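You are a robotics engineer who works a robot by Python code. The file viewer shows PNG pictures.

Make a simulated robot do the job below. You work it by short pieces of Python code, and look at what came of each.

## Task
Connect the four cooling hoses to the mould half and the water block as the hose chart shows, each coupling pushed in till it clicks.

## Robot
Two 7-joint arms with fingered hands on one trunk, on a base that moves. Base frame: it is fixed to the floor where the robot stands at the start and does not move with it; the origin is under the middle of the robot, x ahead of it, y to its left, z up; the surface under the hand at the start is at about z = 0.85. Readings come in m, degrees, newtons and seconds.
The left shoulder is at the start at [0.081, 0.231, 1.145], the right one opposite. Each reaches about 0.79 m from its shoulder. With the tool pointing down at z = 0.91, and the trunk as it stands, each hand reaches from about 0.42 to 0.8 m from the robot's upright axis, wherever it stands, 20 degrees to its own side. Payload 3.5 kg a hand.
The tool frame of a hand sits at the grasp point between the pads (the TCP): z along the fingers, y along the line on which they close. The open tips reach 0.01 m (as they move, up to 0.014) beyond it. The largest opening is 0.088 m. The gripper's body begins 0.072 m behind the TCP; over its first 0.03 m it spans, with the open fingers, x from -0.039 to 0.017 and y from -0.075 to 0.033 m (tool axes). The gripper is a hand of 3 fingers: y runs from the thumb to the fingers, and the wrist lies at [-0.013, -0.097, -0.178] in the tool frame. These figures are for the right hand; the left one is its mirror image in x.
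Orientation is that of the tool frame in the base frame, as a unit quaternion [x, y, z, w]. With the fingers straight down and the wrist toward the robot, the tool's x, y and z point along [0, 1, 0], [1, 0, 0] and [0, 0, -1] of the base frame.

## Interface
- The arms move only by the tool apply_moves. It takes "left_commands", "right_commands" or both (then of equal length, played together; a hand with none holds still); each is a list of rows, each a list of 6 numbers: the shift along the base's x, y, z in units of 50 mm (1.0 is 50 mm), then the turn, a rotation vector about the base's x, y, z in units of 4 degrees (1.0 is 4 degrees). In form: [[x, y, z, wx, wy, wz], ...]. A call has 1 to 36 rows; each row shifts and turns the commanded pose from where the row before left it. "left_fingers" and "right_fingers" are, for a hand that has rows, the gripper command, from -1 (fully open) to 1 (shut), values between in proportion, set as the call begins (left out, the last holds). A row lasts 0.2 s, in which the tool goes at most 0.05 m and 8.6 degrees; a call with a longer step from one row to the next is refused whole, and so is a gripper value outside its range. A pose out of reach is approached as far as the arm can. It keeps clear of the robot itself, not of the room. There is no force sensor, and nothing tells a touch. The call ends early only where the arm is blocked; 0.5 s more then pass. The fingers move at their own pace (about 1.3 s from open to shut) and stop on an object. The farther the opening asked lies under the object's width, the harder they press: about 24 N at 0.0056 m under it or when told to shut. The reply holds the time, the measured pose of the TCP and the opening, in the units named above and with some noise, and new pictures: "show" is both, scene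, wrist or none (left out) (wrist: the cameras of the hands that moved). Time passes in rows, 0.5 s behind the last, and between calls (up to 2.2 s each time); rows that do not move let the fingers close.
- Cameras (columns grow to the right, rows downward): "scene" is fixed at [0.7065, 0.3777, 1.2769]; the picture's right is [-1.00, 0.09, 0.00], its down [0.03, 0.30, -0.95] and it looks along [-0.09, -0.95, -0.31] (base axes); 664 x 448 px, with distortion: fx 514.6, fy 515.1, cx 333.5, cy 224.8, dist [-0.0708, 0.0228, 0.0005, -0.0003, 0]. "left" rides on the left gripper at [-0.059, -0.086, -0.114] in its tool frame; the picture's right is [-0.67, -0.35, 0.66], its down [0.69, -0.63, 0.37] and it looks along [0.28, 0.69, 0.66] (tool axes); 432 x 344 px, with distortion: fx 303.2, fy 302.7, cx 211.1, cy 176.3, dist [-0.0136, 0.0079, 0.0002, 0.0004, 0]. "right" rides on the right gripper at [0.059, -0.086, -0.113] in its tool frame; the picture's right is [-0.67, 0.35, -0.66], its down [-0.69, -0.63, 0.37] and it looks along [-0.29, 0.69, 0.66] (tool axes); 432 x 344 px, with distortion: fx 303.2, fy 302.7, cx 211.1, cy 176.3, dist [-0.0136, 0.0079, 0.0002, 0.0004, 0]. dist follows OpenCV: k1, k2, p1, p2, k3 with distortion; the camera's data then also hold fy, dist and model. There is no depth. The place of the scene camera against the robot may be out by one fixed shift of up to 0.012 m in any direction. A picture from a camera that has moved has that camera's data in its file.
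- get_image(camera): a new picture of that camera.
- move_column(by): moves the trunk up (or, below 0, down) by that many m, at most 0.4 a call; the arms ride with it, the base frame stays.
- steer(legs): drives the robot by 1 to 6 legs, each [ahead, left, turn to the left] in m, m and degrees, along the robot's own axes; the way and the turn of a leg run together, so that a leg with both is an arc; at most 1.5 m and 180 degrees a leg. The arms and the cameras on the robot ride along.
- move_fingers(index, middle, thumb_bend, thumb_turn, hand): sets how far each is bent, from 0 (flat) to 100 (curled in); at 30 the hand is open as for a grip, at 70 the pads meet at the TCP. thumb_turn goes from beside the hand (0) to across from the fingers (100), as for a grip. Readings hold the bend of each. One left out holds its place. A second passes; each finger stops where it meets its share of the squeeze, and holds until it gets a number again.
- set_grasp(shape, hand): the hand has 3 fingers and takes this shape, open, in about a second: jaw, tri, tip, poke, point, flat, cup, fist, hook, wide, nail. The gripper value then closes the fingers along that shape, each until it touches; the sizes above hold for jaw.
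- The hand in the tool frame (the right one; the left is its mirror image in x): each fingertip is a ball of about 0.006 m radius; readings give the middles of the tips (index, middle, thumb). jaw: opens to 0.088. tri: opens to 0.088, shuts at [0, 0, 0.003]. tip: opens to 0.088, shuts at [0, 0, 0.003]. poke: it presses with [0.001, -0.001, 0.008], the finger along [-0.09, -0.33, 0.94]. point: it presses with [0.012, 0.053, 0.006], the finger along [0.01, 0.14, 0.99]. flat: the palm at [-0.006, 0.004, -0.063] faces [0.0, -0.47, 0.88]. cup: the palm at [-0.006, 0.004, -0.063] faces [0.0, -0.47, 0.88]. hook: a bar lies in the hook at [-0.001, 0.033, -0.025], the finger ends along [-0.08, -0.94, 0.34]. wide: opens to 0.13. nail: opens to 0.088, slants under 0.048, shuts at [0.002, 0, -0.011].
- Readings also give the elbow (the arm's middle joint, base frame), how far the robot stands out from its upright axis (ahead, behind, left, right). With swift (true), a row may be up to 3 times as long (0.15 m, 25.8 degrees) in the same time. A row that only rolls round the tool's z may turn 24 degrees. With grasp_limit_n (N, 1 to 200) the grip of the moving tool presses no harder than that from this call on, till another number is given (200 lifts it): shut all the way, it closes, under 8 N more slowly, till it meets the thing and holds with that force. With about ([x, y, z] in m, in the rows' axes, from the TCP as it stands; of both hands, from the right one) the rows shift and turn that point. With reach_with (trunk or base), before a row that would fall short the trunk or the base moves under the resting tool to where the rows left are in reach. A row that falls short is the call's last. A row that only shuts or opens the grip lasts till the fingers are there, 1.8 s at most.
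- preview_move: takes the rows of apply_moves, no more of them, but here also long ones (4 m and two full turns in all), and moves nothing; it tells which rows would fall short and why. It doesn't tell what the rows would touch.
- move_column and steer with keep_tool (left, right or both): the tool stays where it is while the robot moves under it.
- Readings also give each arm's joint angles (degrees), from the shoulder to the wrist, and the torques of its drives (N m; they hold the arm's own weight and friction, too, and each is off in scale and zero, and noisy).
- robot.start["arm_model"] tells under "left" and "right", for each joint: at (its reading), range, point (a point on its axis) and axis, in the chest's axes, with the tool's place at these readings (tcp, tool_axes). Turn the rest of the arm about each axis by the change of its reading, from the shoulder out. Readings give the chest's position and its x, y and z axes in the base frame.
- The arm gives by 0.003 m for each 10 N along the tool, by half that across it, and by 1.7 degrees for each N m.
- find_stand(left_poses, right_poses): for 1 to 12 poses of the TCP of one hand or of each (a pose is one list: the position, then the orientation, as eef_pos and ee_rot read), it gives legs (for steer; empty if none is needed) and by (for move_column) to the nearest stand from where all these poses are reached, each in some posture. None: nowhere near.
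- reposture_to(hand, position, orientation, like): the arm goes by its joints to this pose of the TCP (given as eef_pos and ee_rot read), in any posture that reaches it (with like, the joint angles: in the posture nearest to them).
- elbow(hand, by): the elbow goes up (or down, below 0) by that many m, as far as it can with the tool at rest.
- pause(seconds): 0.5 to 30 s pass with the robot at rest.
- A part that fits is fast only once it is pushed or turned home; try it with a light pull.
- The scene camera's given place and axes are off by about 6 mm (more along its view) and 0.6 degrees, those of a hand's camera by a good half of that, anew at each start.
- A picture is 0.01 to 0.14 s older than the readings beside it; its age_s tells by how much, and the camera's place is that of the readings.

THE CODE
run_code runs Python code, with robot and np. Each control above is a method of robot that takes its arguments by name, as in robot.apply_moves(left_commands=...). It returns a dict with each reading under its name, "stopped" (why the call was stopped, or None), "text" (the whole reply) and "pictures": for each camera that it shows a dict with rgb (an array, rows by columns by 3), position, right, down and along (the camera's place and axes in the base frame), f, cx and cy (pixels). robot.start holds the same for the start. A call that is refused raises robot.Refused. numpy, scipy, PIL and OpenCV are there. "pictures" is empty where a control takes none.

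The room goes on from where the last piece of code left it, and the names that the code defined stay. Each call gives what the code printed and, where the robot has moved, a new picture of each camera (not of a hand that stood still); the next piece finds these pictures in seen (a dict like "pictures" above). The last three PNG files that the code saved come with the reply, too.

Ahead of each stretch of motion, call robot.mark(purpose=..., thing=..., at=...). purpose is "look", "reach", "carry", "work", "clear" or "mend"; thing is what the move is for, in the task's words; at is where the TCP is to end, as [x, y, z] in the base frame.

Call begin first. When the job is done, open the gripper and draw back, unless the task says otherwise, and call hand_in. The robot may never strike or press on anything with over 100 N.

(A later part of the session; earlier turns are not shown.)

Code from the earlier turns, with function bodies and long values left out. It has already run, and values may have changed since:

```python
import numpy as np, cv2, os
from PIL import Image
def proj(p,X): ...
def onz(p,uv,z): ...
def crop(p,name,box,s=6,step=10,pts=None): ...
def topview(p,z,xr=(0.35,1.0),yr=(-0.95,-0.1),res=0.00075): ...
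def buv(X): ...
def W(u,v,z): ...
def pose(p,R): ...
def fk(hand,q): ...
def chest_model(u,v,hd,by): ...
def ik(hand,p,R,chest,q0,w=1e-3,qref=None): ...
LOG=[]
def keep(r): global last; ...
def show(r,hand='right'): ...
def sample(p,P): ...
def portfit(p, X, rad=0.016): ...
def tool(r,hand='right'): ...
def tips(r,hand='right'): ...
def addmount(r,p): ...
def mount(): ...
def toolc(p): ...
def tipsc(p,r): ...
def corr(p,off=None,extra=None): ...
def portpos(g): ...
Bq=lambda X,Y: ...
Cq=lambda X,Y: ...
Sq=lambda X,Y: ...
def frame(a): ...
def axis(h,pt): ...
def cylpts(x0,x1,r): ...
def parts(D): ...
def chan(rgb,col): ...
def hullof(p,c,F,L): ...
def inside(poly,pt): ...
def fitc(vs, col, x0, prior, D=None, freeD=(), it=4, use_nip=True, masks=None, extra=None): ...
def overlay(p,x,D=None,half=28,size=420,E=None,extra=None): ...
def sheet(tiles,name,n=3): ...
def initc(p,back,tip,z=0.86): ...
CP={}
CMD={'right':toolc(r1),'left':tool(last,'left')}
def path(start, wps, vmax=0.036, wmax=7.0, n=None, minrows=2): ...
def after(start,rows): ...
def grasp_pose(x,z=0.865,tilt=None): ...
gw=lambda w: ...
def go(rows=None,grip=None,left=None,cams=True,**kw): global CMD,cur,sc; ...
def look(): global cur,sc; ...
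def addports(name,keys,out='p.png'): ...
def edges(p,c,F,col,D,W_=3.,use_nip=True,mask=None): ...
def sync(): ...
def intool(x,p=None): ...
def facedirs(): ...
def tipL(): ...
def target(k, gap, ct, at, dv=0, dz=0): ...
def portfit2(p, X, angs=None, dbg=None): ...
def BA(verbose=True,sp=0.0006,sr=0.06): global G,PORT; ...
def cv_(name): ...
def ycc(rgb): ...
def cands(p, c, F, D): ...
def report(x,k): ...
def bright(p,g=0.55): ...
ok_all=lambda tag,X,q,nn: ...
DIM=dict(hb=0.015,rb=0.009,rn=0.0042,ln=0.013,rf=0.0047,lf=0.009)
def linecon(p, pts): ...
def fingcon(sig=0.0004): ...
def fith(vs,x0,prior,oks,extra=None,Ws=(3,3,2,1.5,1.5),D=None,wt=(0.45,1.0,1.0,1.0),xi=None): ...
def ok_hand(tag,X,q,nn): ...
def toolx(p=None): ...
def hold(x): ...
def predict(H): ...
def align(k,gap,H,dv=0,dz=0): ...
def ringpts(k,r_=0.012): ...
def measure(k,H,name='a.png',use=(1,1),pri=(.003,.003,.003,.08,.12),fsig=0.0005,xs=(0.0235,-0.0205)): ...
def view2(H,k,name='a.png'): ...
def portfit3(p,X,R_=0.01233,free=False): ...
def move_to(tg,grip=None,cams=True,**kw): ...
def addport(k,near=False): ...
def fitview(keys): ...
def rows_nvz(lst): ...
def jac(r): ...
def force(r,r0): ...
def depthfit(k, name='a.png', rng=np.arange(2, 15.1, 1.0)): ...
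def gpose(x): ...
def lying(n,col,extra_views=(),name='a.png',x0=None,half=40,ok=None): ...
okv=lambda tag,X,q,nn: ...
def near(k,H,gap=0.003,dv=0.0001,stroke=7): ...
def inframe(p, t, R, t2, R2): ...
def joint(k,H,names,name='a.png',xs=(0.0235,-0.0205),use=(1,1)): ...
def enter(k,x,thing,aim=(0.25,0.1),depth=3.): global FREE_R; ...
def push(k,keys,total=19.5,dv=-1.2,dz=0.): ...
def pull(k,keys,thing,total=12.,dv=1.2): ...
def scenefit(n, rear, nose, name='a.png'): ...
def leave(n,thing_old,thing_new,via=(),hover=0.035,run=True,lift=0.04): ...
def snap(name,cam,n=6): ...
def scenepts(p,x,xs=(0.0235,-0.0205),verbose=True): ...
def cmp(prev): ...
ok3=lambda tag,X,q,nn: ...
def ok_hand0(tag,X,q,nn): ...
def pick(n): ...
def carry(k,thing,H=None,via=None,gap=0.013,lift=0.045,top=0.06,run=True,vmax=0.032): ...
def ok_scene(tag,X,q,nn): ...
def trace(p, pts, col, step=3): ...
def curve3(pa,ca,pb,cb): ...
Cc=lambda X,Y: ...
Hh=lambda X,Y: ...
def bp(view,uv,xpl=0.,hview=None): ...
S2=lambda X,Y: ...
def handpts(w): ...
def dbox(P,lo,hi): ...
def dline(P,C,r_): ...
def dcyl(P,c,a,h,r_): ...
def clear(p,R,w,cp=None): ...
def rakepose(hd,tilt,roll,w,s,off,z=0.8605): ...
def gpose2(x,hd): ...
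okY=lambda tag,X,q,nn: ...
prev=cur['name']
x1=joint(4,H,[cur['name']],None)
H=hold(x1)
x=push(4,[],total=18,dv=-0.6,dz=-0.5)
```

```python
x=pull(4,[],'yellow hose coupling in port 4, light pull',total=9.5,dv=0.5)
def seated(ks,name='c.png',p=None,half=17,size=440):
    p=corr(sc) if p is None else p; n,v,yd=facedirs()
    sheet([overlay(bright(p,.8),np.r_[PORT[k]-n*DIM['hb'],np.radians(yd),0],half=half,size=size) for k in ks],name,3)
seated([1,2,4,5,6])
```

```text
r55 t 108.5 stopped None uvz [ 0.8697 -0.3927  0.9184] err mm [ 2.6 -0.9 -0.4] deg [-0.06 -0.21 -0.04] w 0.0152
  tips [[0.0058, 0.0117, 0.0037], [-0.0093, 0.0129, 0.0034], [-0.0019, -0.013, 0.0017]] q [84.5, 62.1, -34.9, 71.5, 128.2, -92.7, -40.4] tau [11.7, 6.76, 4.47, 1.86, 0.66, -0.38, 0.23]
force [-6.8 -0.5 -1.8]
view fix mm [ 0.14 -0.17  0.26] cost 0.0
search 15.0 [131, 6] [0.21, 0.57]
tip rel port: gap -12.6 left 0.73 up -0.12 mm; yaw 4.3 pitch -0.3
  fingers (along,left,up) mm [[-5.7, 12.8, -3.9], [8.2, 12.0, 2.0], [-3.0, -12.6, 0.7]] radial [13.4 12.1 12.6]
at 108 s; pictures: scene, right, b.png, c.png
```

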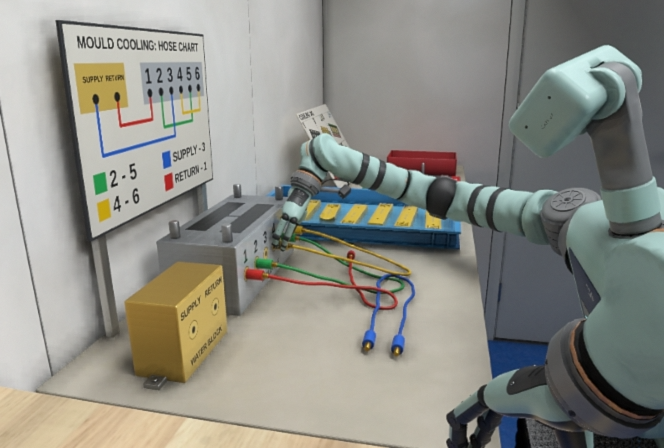

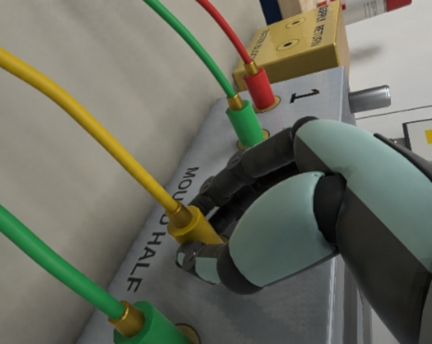

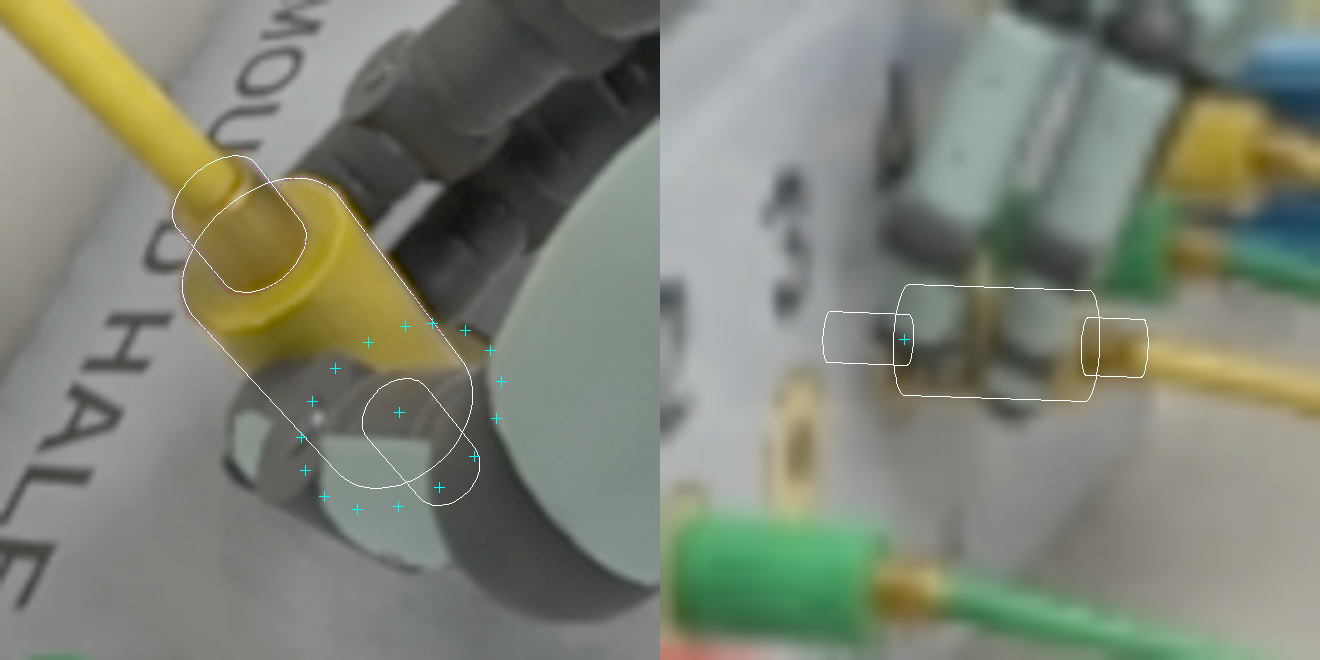

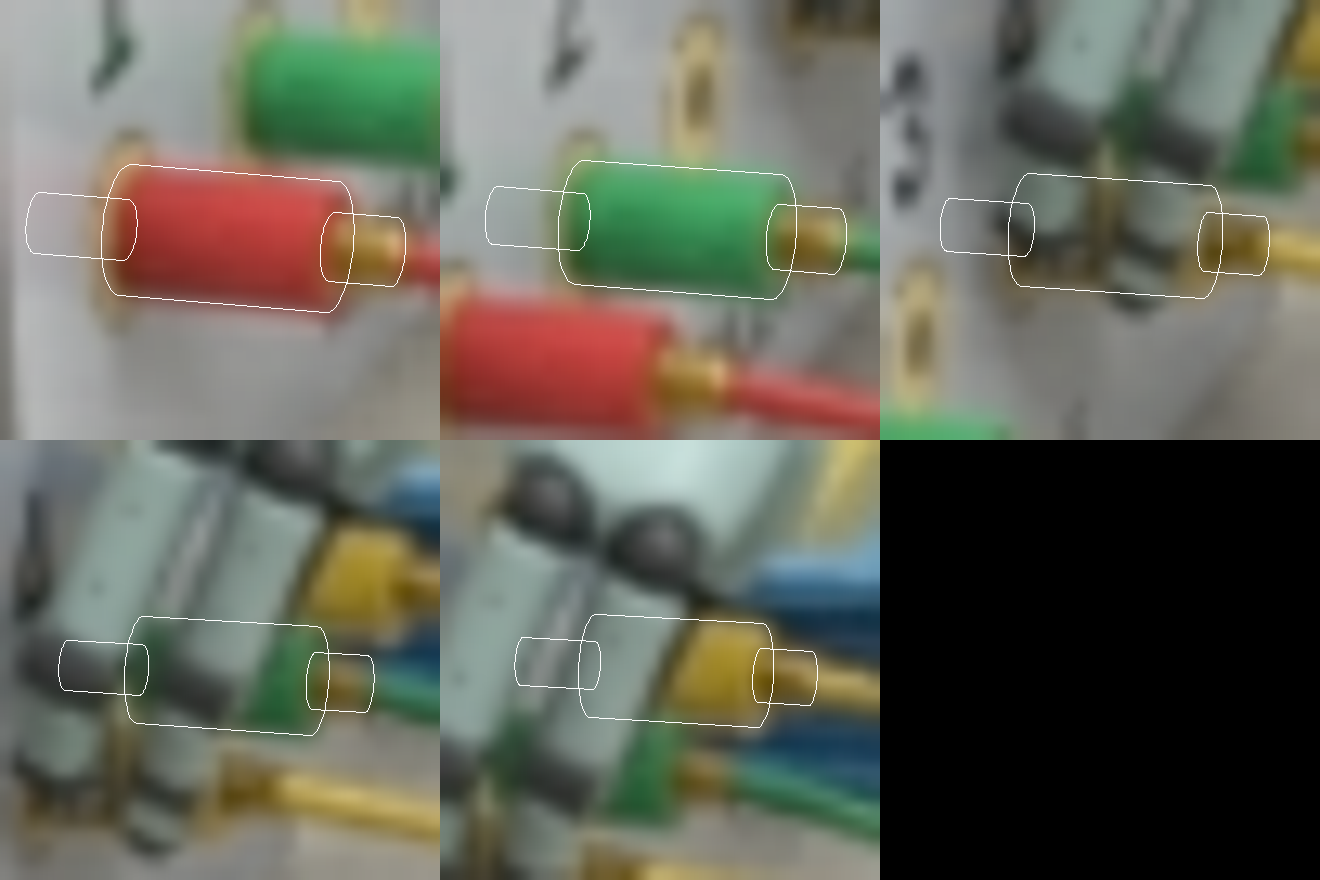

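```python
crop(sc,'a.png',(285,220,425,365),9)
topview(corr(sc),0.858,xr=(0.36,0.86),yr=(-0.82,-0.25),res=0.0005).save('b.png')
```

```text
at 108 s; pictures: a.png, b.png
```

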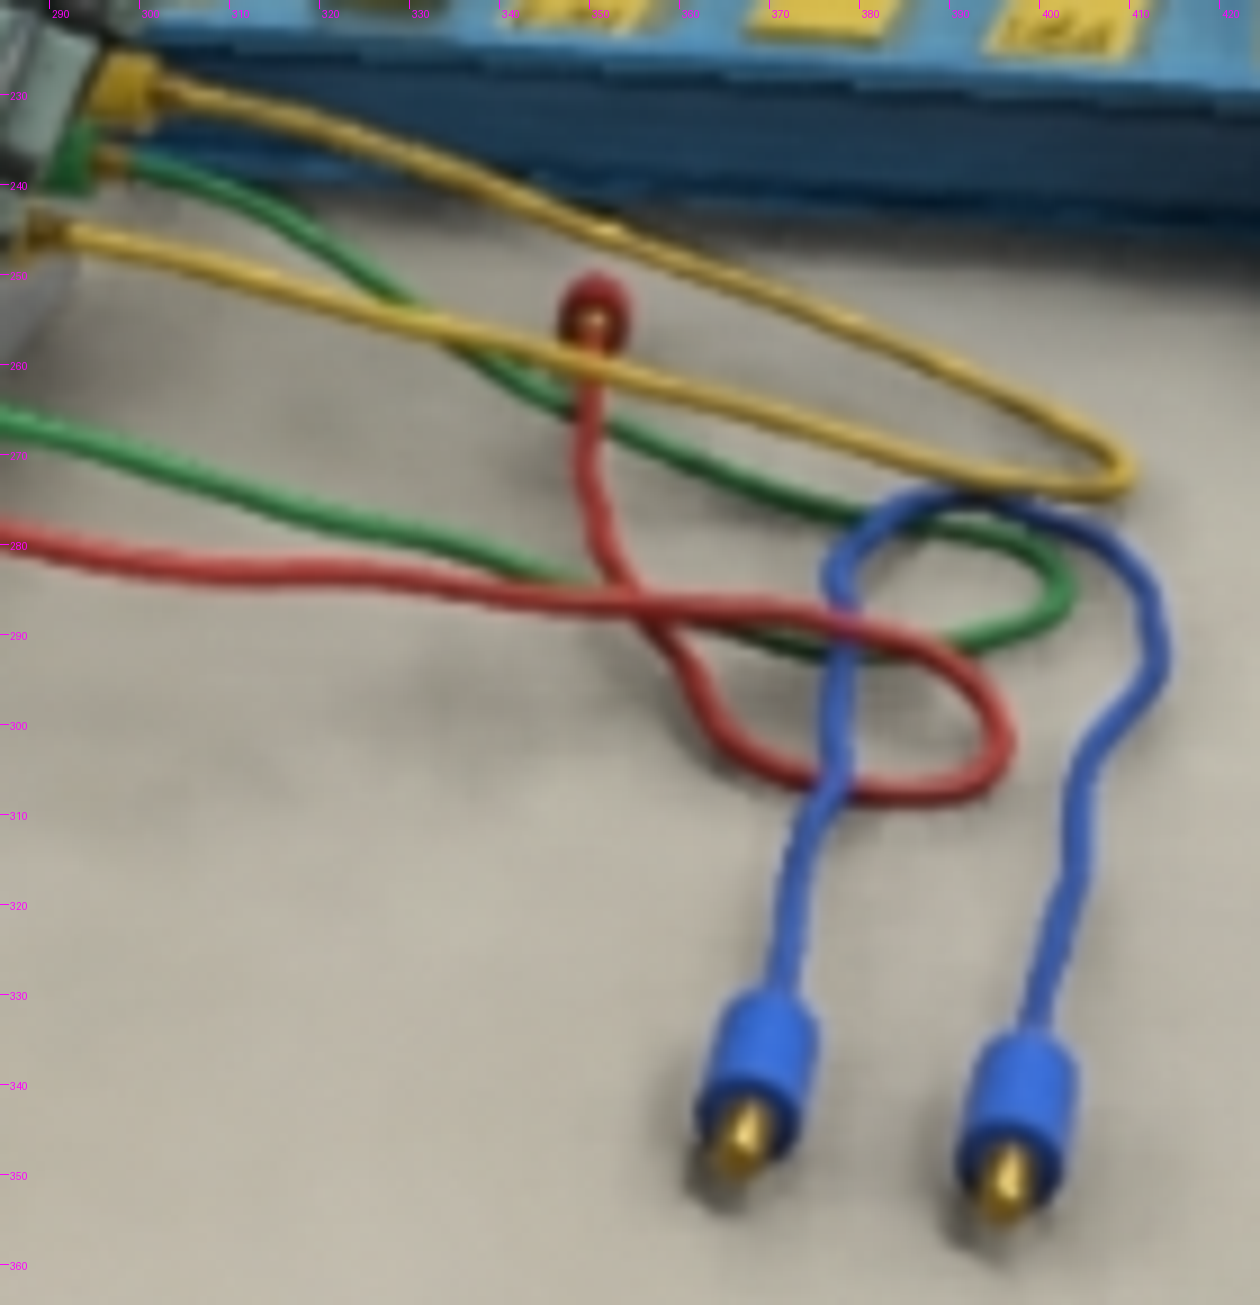

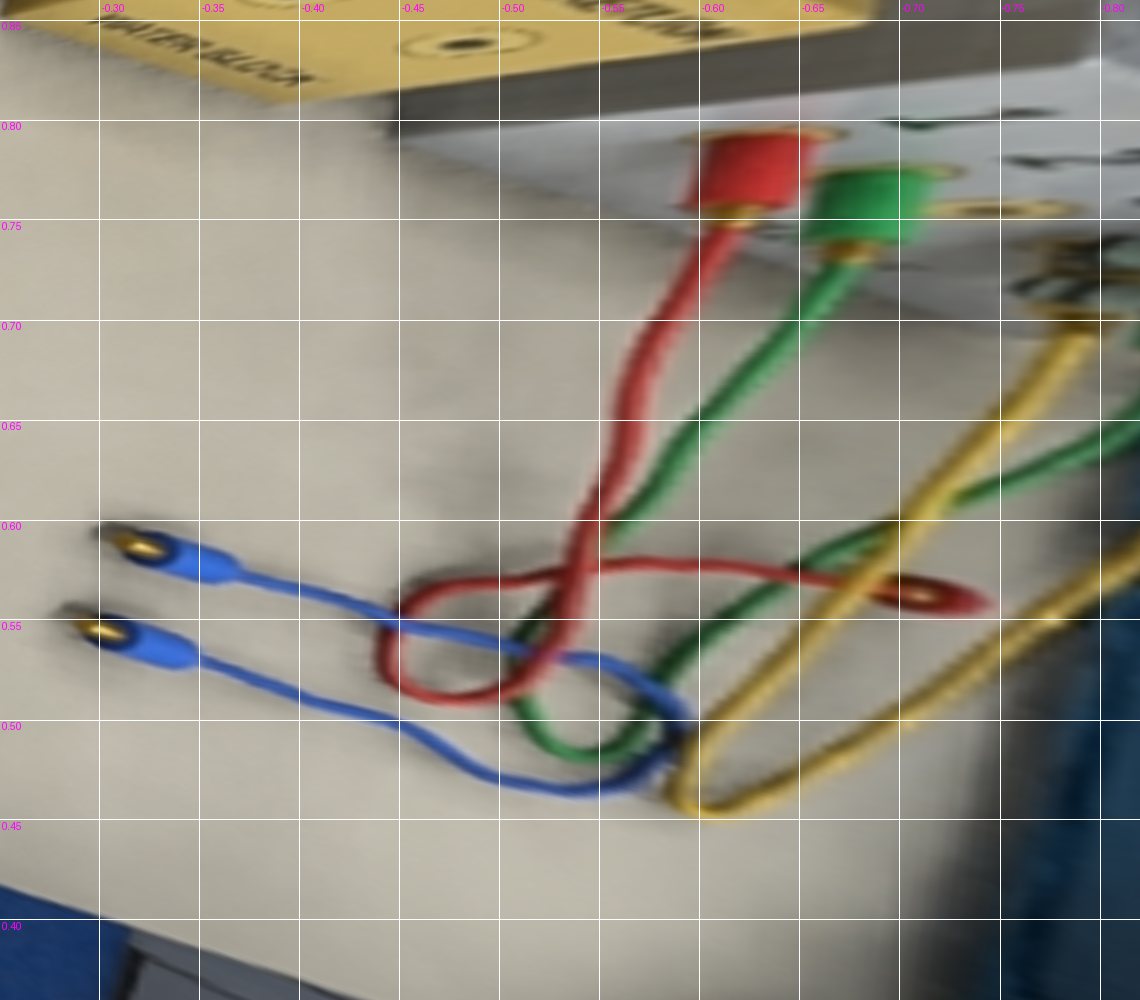

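```python
import inspect
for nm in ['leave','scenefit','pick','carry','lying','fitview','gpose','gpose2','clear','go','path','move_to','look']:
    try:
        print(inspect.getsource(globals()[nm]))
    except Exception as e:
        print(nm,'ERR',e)
print(CP)
print(CMD)
```

```text
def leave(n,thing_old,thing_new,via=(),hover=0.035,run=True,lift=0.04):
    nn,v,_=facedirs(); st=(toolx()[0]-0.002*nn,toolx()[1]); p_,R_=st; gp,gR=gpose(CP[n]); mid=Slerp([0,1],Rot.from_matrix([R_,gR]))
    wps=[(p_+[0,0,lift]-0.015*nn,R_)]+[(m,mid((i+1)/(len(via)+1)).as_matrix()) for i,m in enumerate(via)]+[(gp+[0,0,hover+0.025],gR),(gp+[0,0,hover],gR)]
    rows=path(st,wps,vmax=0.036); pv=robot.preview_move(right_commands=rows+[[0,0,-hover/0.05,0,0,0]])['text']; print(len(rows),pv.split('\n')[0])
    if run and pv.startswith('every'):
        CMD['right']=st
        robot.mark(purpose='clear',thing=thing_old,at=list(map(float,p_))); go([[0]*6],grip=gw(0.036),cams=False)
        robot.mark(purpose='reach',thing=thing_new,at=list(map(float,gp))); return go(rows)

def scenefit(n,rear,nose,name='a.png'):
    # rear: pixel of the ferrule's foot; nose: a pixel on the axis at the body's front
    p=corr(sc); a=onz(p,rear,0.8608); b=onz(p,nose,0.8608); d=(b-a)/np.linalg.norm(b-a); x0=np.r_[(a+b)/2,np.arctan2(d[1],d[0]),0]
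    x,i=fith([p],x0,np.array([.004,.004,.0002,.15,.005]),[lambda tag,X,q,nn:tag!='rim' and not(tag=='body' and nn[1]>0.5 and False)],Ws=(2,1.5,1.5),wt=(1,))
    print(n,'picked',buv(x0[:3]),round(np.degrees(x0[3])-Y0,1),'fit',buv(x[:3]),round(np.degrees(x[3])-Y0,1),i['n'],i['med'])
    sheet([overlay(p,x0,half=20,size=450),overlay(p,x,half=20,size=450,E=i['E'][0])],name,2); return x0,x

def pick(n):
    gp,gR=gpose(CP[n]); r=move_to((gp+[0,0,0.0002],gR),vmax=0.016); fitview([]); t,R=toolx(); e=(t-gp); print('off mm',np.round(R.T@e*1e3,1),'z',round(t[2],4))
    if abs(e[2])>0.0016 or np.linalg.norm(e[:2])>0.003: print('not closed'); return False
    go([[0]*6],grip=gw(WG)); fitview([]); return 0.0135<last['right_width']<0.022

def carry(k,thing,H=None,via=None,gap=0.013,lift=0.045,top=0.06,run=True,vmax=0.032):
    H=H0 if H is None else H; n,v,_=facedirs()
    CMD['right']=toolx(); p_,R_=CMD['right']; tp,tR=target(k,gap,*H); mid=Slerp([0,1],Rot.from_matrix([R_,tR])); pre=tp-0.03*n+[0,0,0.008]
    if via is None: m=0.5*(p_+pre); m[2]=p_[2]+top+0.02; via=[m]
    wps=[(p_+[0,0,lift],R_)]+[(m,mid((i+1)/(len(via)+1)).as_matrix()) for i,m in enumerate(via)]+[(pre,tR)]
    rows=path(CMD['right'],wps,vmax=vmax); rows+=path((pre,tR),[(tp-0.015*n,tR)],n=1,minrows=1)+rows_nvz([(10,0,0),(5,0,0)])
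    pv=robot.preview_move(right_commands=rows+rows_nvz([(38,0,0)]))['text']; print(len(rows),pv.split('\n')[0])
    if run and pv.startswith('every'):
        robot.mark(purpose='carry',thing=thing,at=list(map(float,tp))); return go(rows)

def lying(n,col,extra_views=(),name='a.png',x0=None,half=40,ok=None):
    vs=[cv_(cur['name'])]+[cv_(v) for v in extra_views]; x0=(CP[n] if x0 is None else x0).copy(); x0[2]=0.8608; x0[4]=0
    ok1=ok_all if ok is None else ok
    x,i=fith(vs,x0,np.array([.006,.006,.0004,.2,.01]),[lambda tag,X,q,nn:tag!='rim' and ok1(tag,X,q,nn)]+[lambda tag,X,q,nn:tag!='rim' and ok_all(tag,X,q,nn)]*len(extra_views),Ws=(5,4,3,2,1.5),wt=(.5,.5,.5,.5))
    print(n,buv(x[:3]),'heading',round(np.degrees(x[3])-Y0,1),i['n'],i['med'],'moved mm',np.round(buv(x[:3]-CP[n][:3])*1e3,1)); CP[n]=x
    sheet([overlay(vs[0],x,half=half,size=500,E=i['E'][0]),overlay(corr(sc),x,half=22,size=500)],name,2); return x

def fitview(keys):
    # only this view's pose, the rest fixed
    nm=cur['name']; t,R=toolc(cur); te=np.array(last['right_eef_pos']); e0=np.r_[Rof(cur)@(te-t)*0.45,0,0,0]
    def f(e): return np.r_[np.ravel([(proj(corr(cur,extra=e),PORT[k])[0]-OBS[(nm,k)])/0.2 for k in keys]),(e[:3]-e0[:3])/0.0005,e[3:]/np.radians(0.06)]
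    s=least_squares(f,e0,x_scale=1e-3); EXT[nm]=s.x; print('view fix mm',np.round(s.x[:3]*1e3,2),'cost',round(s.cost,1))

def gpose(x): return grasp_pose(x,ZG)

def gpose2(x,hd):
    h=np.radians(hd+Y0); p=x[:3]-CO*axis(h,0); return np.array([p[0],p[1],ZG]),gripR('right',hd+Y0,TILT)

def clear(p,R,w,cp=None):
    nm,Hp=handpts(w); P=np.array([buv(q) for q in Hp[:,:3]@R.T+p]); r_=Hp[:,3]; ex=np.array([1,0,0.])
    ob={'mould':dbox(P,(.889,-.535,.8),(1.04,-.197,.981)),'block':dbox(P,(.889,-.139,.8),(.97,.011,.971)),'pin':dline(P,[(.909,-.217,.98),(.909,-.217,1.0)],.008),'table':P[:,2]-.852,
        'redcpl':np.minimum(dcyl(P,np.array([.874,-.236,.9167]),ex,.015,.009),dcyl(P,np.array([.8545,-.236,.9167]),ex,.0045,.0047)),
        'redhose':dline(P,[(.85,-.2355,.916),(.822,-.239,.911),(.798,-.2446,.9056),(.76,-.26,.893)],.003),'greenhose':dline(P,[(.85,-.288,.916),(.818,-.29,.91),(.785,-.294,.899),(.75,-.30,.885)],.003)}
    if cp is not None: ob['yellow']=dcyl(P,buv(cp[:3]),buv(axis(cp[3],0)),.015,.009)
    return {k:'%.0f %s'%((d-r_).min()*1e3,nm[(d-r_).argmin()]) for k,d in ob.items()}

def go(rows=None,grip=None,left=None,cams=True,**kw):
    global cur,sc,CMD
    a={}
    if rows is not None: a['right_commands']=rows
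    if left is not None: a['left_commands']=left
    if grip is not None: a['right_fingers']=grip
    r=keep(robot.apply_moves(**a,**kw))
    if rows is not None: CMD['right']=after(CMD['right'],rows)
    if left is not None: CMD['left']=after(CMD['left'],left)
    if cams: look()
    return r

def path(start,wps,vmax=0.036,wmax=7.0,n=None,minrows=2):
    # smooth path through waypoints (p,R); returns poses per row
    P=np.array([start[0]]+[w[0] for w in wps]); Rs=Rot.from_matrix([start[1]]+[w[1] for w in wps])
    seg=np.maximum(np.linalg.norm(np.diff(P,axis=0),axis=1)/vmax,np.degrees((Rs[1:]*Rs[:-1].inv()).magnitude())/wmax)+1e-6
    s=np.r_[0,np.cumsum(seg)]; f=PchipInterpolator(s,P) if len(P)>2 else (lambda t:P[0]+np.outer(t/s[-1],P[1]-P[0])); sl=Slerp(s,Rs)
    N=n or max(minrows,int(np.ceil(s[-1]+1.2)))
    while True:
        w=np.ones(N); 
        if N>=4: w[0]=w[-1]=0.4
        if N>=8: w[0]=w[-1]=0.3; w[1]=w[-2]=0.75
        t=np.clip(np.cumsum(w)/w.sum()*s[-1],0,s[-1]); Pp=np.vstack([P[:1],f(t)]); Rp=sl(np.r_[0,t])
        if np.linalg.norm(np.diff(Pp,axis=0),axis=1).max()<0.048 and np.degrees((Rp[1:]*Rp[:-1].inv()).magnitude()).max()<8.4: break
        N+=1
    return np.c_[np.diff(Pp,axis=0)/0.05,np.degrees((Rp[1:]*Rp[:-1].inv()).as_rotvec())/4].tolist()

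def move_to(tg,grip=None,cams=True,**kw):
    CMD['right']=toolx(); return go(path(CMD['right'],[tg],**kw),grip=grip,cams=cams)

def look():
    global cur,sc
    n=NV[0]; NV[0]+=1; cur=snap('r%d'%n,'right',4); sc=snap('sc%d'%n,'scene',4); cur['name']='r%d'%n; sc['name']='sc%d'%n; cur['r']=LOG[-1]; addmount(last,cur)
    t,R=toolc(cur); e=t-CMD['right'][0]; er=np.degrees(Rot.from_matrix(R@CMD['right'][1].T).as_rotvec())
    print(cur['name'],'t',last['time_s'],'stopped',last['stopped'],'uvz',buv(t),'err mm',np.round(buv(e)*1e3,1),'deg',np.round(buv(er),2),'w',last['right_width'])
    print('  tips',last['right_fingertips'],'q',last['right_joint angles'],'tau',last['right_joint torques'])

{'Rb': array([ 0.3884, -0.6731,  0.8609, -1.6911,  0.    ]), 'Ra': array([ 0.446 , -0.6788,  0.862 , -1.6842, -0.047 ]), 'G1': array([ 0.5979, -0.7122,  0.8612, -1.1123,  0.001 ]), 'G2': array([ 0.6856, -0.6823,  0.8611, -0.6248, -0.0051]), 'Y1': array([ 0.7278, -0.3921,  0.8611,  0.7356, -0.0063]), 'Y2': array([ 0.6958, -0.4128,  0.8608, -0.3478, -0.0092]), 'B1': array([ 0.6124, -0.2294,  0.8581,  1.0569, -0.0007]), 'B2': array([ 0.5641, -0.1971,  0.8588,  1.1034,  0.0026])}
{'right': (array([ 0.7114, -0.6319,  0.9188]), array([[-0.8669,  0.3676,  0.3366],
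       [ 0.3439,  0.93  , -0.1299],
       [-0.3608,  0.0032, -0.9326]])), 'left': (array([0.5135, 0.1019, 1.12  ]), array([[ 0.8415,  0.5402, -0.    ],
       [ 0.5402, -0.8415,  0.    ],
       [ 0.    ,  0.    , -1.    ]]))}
at 108 s; pictures: none, as the robot has not moved
```

```python
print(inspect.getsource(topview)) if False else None
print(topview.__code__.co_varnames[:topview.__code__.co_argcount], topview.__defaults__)
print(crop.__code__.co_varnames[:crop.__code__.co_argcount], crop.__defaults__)
s_=snap('scA','scene',16)
Image.fromarray(s_['rgb']).resize((1328,896),Image.BICUBIC).save('a.png')
crop(s_['rgb'],(230,190,480,380),5,name='b.png') if 'name' in crop.__code__.co_varnames else None
```

```text
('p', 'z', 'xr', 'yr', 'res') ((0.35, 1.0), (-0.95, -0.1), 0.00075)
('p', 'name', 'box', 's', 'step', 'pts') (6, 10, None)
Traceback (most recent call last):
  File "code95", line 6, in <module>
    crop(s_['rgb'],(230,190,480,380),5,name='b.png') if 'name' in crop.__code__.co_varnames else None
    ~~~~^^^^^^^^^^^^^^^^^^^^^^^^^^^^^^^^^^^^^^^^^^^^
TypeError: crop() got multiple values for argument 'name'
at 108 s; pictures: a.png
```

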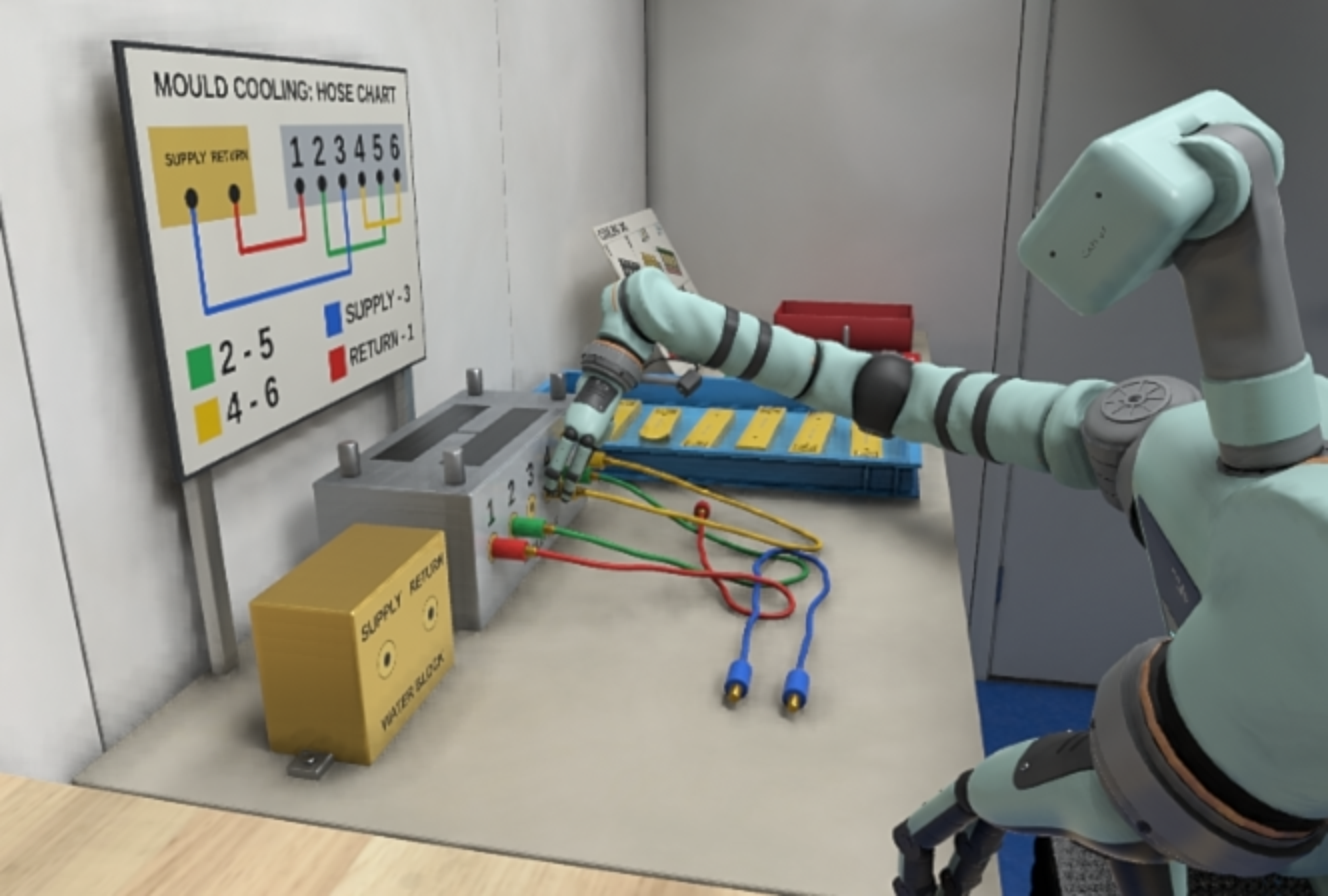

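```python
crop(s_,'a.png',(285,215,430,365),9)
im=topview(corr(s_),0.858,xr=(0.40,0.85),yr=(-0.82,-0.2),res=0.0006)
print(type(im))
(im if isinstance(im,Image.Image) else Image.fromarray(im)).save('b.png')
Image.fromarray(cur['rgb']).resize((1296,1032),Image.BICUBIC).save('c.png')
```

```text
<class 'PIL.Image.Image'>
at 108 s; pictures: a.png, b.png, c.png
```

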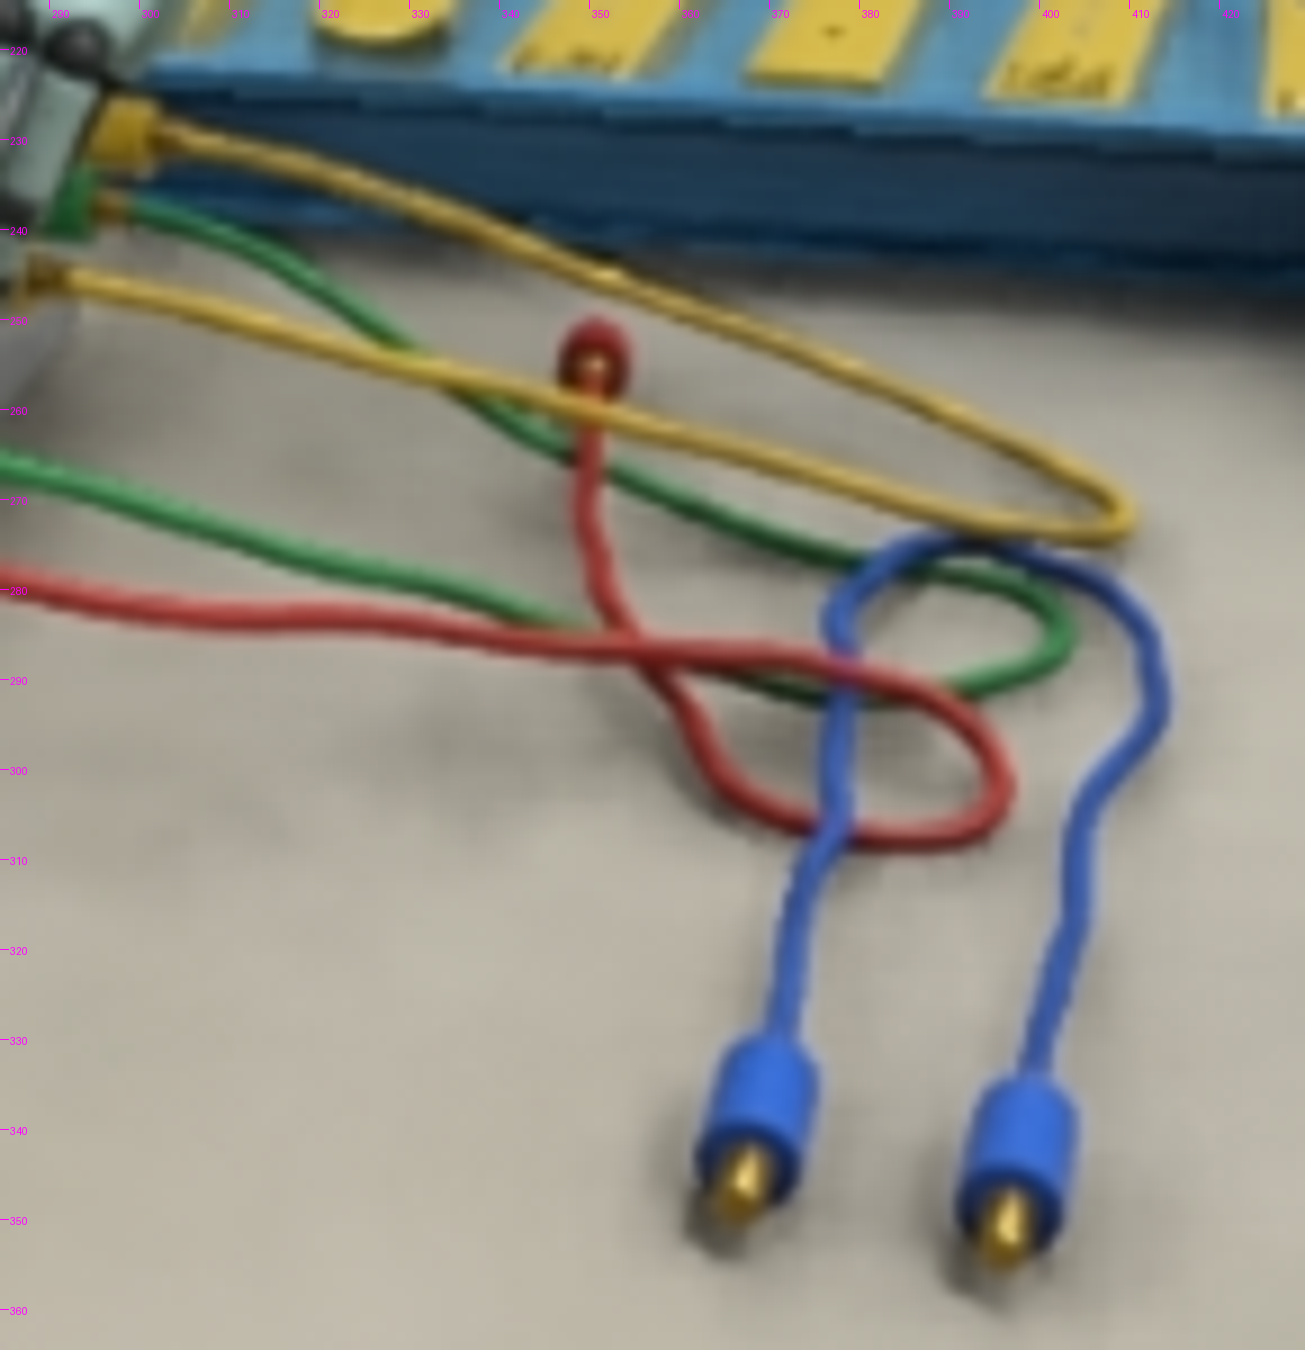

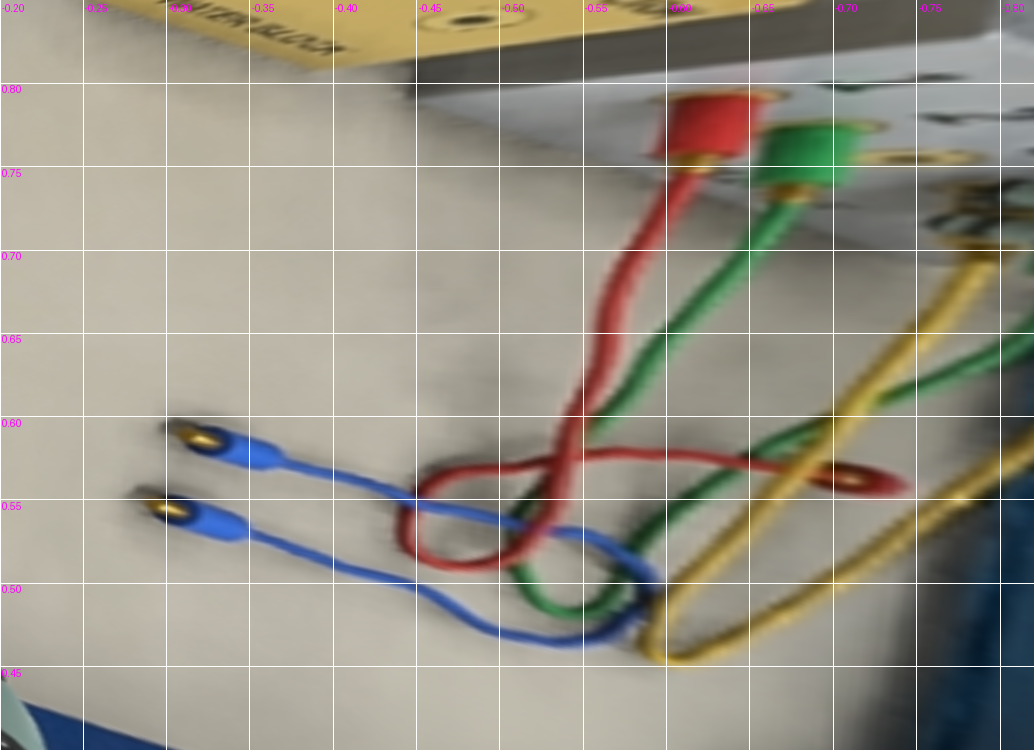

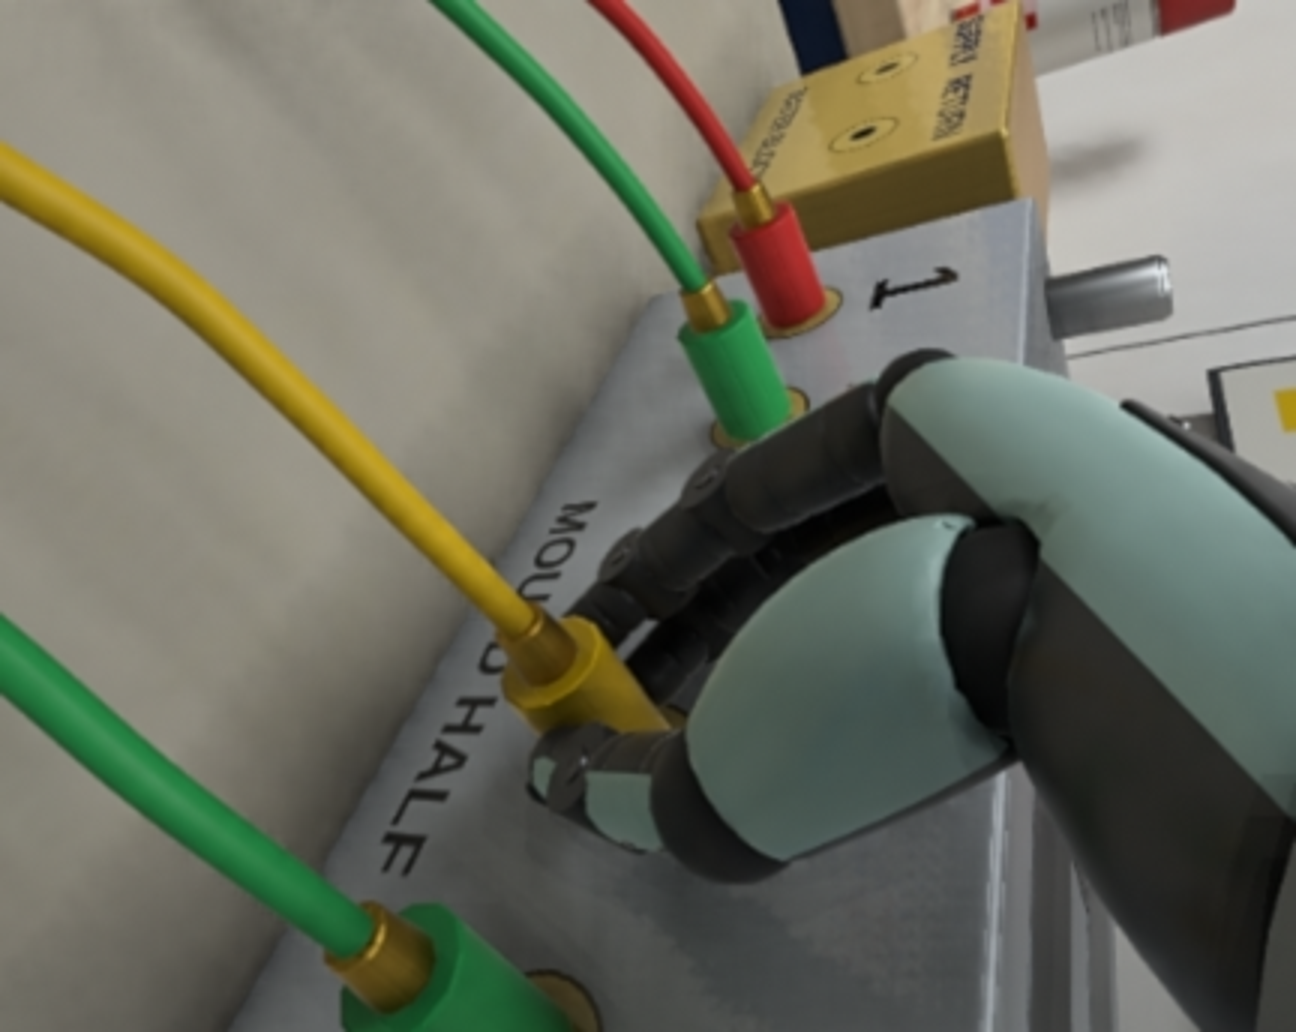

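```python
p=corr(sc)
x0,x=scenefit('Ra',(350.5,255.5),(350.7,253.2))
for nm,pts in {'y6':[(305,229.5),(320,233.5),(335,239),(350,244.5),(365,250),(380,256),(395,262),(408,269)],'y4':[(295,246),(310,250),(330,255),(350,260),(370,266),(390,272),(405,274)]}.items():
    for q in pts:
        print(nm,q,[np.round(buv(onz(p,q,z))[:2],3).tolist() for z in (0.87,0.885,0.90,0.915)])
for nm,pts in {'red':[(350,260),(350,275),(355,286),(364,300),(377,307),(396,302),(378,289),(355,286),(330,284),(300,282)],'blue':[(371,328),(377,305),(378,289),(378,281),(392,274),(410,283),(412,295),(404,310),(400,332)]}.items():
    for q in pts:
        print(nm,q,[np.round(buv(onz(p,q,z))[:2],3).tolist() for z in (0.856,0.865,0.875,0.89)])
```

```text
Ra picked [ 0.7479 -0.5082  0.8608] -81.8 fit [ 0.7491 -0.5126  0.8608] -78.6 [28] [0.16]
y6 (305, 229.5) [[0.888, -0.637], [0.876, -0.592], [0.864, -0.548], [0.851, -0.504]]
y6 (320, 233.5) [[0.843, -0.613], [0.833, -0.569], [0.822, -0.526], [0.812, -0.482]]
y6 (335, 239) [[0.798, -0.579], [0.789, -0.537], [0.781, -0.494], [0.772, -0.452]]
y6 (350, 244.5) [[0.756, -0.547], [0.749, -0.506], [0.742, -0.465], [0.734, -0.424]]
y6 (365, 250) [[0.717, -0.517], [0.711, -0.477], [0.705, -0.437], [0.699, -0.397]]
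y6 (380, 256) [[0.679, -0.486], [0.675, -0.447], [0.67, -0.408], [0.666, -0.37]]
y6 (395, 262) [[0.643, -0.457], [0.64, -0.419], [0.637, -0.381], [0.634, -0.344]]
y6 (408, 269) [[0.614, -0.423], [0.612, -0.387], [0.61, -0.35], [0.608, -0.314]]
y4 (295, 246) [[0.879, -0.514], [0.867, -0.474], [0.856, -0.434], [0.844, -0.394]]
y4 (310, 250) [[0.839, -0.495], [0.828, -0.455], [0.818, -0.416], [0.808, -0.377]]
y4 (330, 255) [[0.788, -0.472], [0.779, -0.434], [0.771, -0.396], [0.762, -0.357]]
y4 (350, 260) [[0.739, -0.451], [0.733, -0.413], [0.726, -0.376], [0.719, -0.338]]
y4 (370, 266) [[0.692, -0.425], [0.688, -0.388], [0.683, -0.352], [0.678, -0.315]]
y4 (390, 272) [[0.648, -0.401], [0.645, -0.365], [0.642, -0.329], [0.639, -0.294]]
y4 (405, 274) [[0.618, -0.396], [0.616, -0.36], [0.614, -0.325], [0.612, -0.289]]
red (350, 260) [[0.745, -0.486], [0.741, -0.463], [0.737, -0.438], [0.73, -0.401]]
red (350, 275) [[0.731, -0.403], [0.727, -0.382], [0.723, -0.359], [0.717, -0.325]]
red (355, 286) [[0.712, -0.351], [0.708, -0.331], [0.705, -0.31], [0.699, -0.277]]
red (364, 300) [[0.685, -0.293], [0.682, -0.274], [0.679, -0.254], [0.675, -0.223]]
red (377, 307) [[0.658, -0.269], [0.656, -0.251], [0.653, -0.231], [0.65, -0.201]]
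red (396, 302) [[0.626, -0.295], [0.625, -0.277], [0.623, -0.256], [0.621, -0.226]]
red (378, 289) [[0.666, -0.345], [0.663, -0.326], [0.661, -0.304], [0.657, -0.272]]
red (355, 286) [[0.712, -0.351], [0.708, -0.331], [0.705, -0.31], [0.699, -0.277]]
red (330, 284) [[0.762, -0.351], [0.757, -0.332], [0.753, -0.31], [0.745, -0.277]]
red (300, 282) [[0.823, -0.349], [0.817, -0.33], [0.811, -0.308], [0.801, -0.276]]
blue (371, 328) [[0.658, -0.191], [0.656, -0.175], [0.654, -0.157], [0.65, -0.13]]
blue (377, 305) [[0.659, -0.277], [0.657, -0.259], [0.654, -0.239], [0.651, -0.209]]
blue (378, 289) [[0.666, -0.345], [0.663, -0.326], [0.661, -0.304], [0.657, -0.272]]
blue (378, 281) [[0.67, -0.383], [0.668, -0.363], [0.665, -0.34], [0.661, -0.307]]
blue (392, 274) [[0.646, -0.424], [0.644, -0.403], [0.642, -0.379], [0.639, -0.344]]
blue (410, 283) [[0.607, -0.385], [0.606, -0.365], [0.605, -0.342], [0.603, -0.308]]
blue (412, 295) [[0.599, -0.33], [0.599, -0.311], [0.598, -0.29], [0.596, -0.258]]
blue (404, 310) [[0.609, -0.266], [0.608, -0.248], [0.607, -0.228], [0.605, -0.199]]
blue (400, 332) [[0.61, -0.187], [0.609, -0.17], [0.608, -0.153], [0.606, -0.126]]
at 108 s; pictures: a.png
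```

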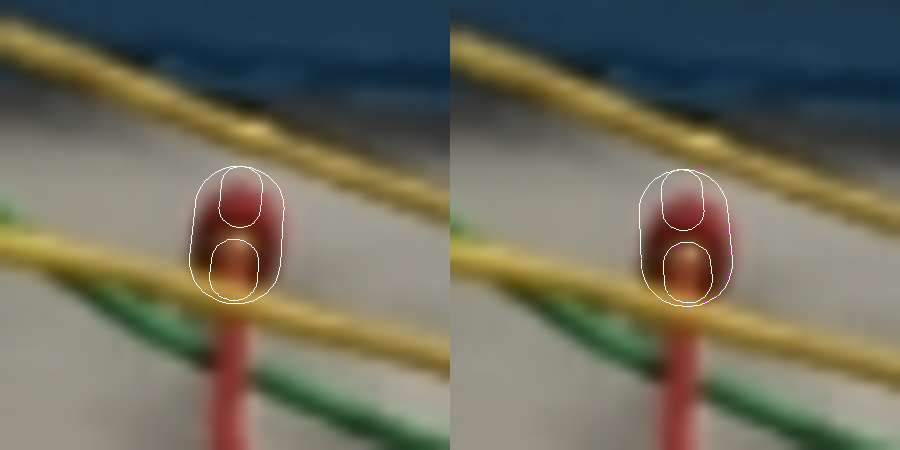

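```python
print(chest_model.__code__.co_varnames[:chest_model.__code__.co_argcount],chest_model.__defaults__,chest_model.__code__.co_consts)
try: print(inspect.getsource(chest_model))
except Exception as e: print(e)
seenk=set()
for r in [robot.start]+LOG:
    k=(tuple(np.round(r['chest position'],2)),)
    if k in seenk: continue
    seenk.add(k); cR=np.array(r['chest axes']).T
    print(r['time_s'],r['chest position'],r['robot x, y, heading'],r['trunk travel left (down, up)'],'bow',round(np.degrees(np.arcsin(-cR[2,0])),1),r['left_eef_pos'],r['left_joint angles'])
print(robot.start['arm_model']['left']['range'])
```

```text
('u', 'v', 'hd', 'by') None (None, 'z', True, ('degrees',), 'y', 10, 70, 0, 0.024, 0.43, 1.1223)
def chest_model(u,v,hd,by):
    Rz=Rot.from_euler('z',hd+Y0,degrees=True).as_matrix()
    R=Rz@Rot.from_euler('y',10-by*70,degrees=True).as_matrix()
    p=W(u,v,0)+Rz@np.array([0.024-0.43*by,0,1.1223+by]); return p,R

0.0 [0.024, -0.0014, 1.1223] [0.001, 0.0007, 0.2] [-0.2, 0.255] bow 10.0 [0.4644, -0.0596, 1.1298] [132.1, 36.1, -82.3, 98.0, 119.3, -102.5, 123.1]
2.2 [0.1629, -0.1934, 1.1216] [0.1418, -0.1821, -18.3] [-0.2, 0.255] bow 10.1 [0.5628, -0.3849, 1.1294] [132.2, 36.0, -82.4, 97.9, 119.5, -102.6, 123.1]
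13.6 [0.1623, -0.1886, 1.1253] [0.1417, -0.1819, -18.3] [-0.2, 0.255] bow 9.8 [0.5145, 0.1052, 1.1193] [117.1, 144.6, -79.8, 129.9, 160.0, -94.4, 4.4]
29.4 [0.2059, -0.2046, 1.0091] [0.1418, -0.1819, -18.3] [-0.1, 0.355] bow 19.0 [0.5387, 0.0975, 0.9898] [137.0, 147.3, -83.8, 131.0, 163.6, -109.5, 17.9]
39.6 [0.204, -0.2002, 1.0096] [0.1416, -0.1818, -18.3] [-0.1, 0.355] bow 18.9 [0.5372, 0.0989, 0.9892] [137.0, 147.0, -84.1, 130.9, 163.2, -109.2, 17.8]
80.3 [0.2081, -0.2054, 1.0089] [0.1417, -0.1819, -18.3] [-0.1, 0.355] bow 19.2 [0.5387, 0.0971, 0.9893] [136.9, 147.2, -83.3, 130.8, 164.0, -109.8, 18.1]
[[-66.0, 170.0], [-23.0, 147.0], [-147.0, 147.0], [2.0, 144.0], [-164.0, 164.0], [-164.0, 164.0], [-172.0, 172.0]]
at 108 s; pictures: none, as the robot has not moved
```

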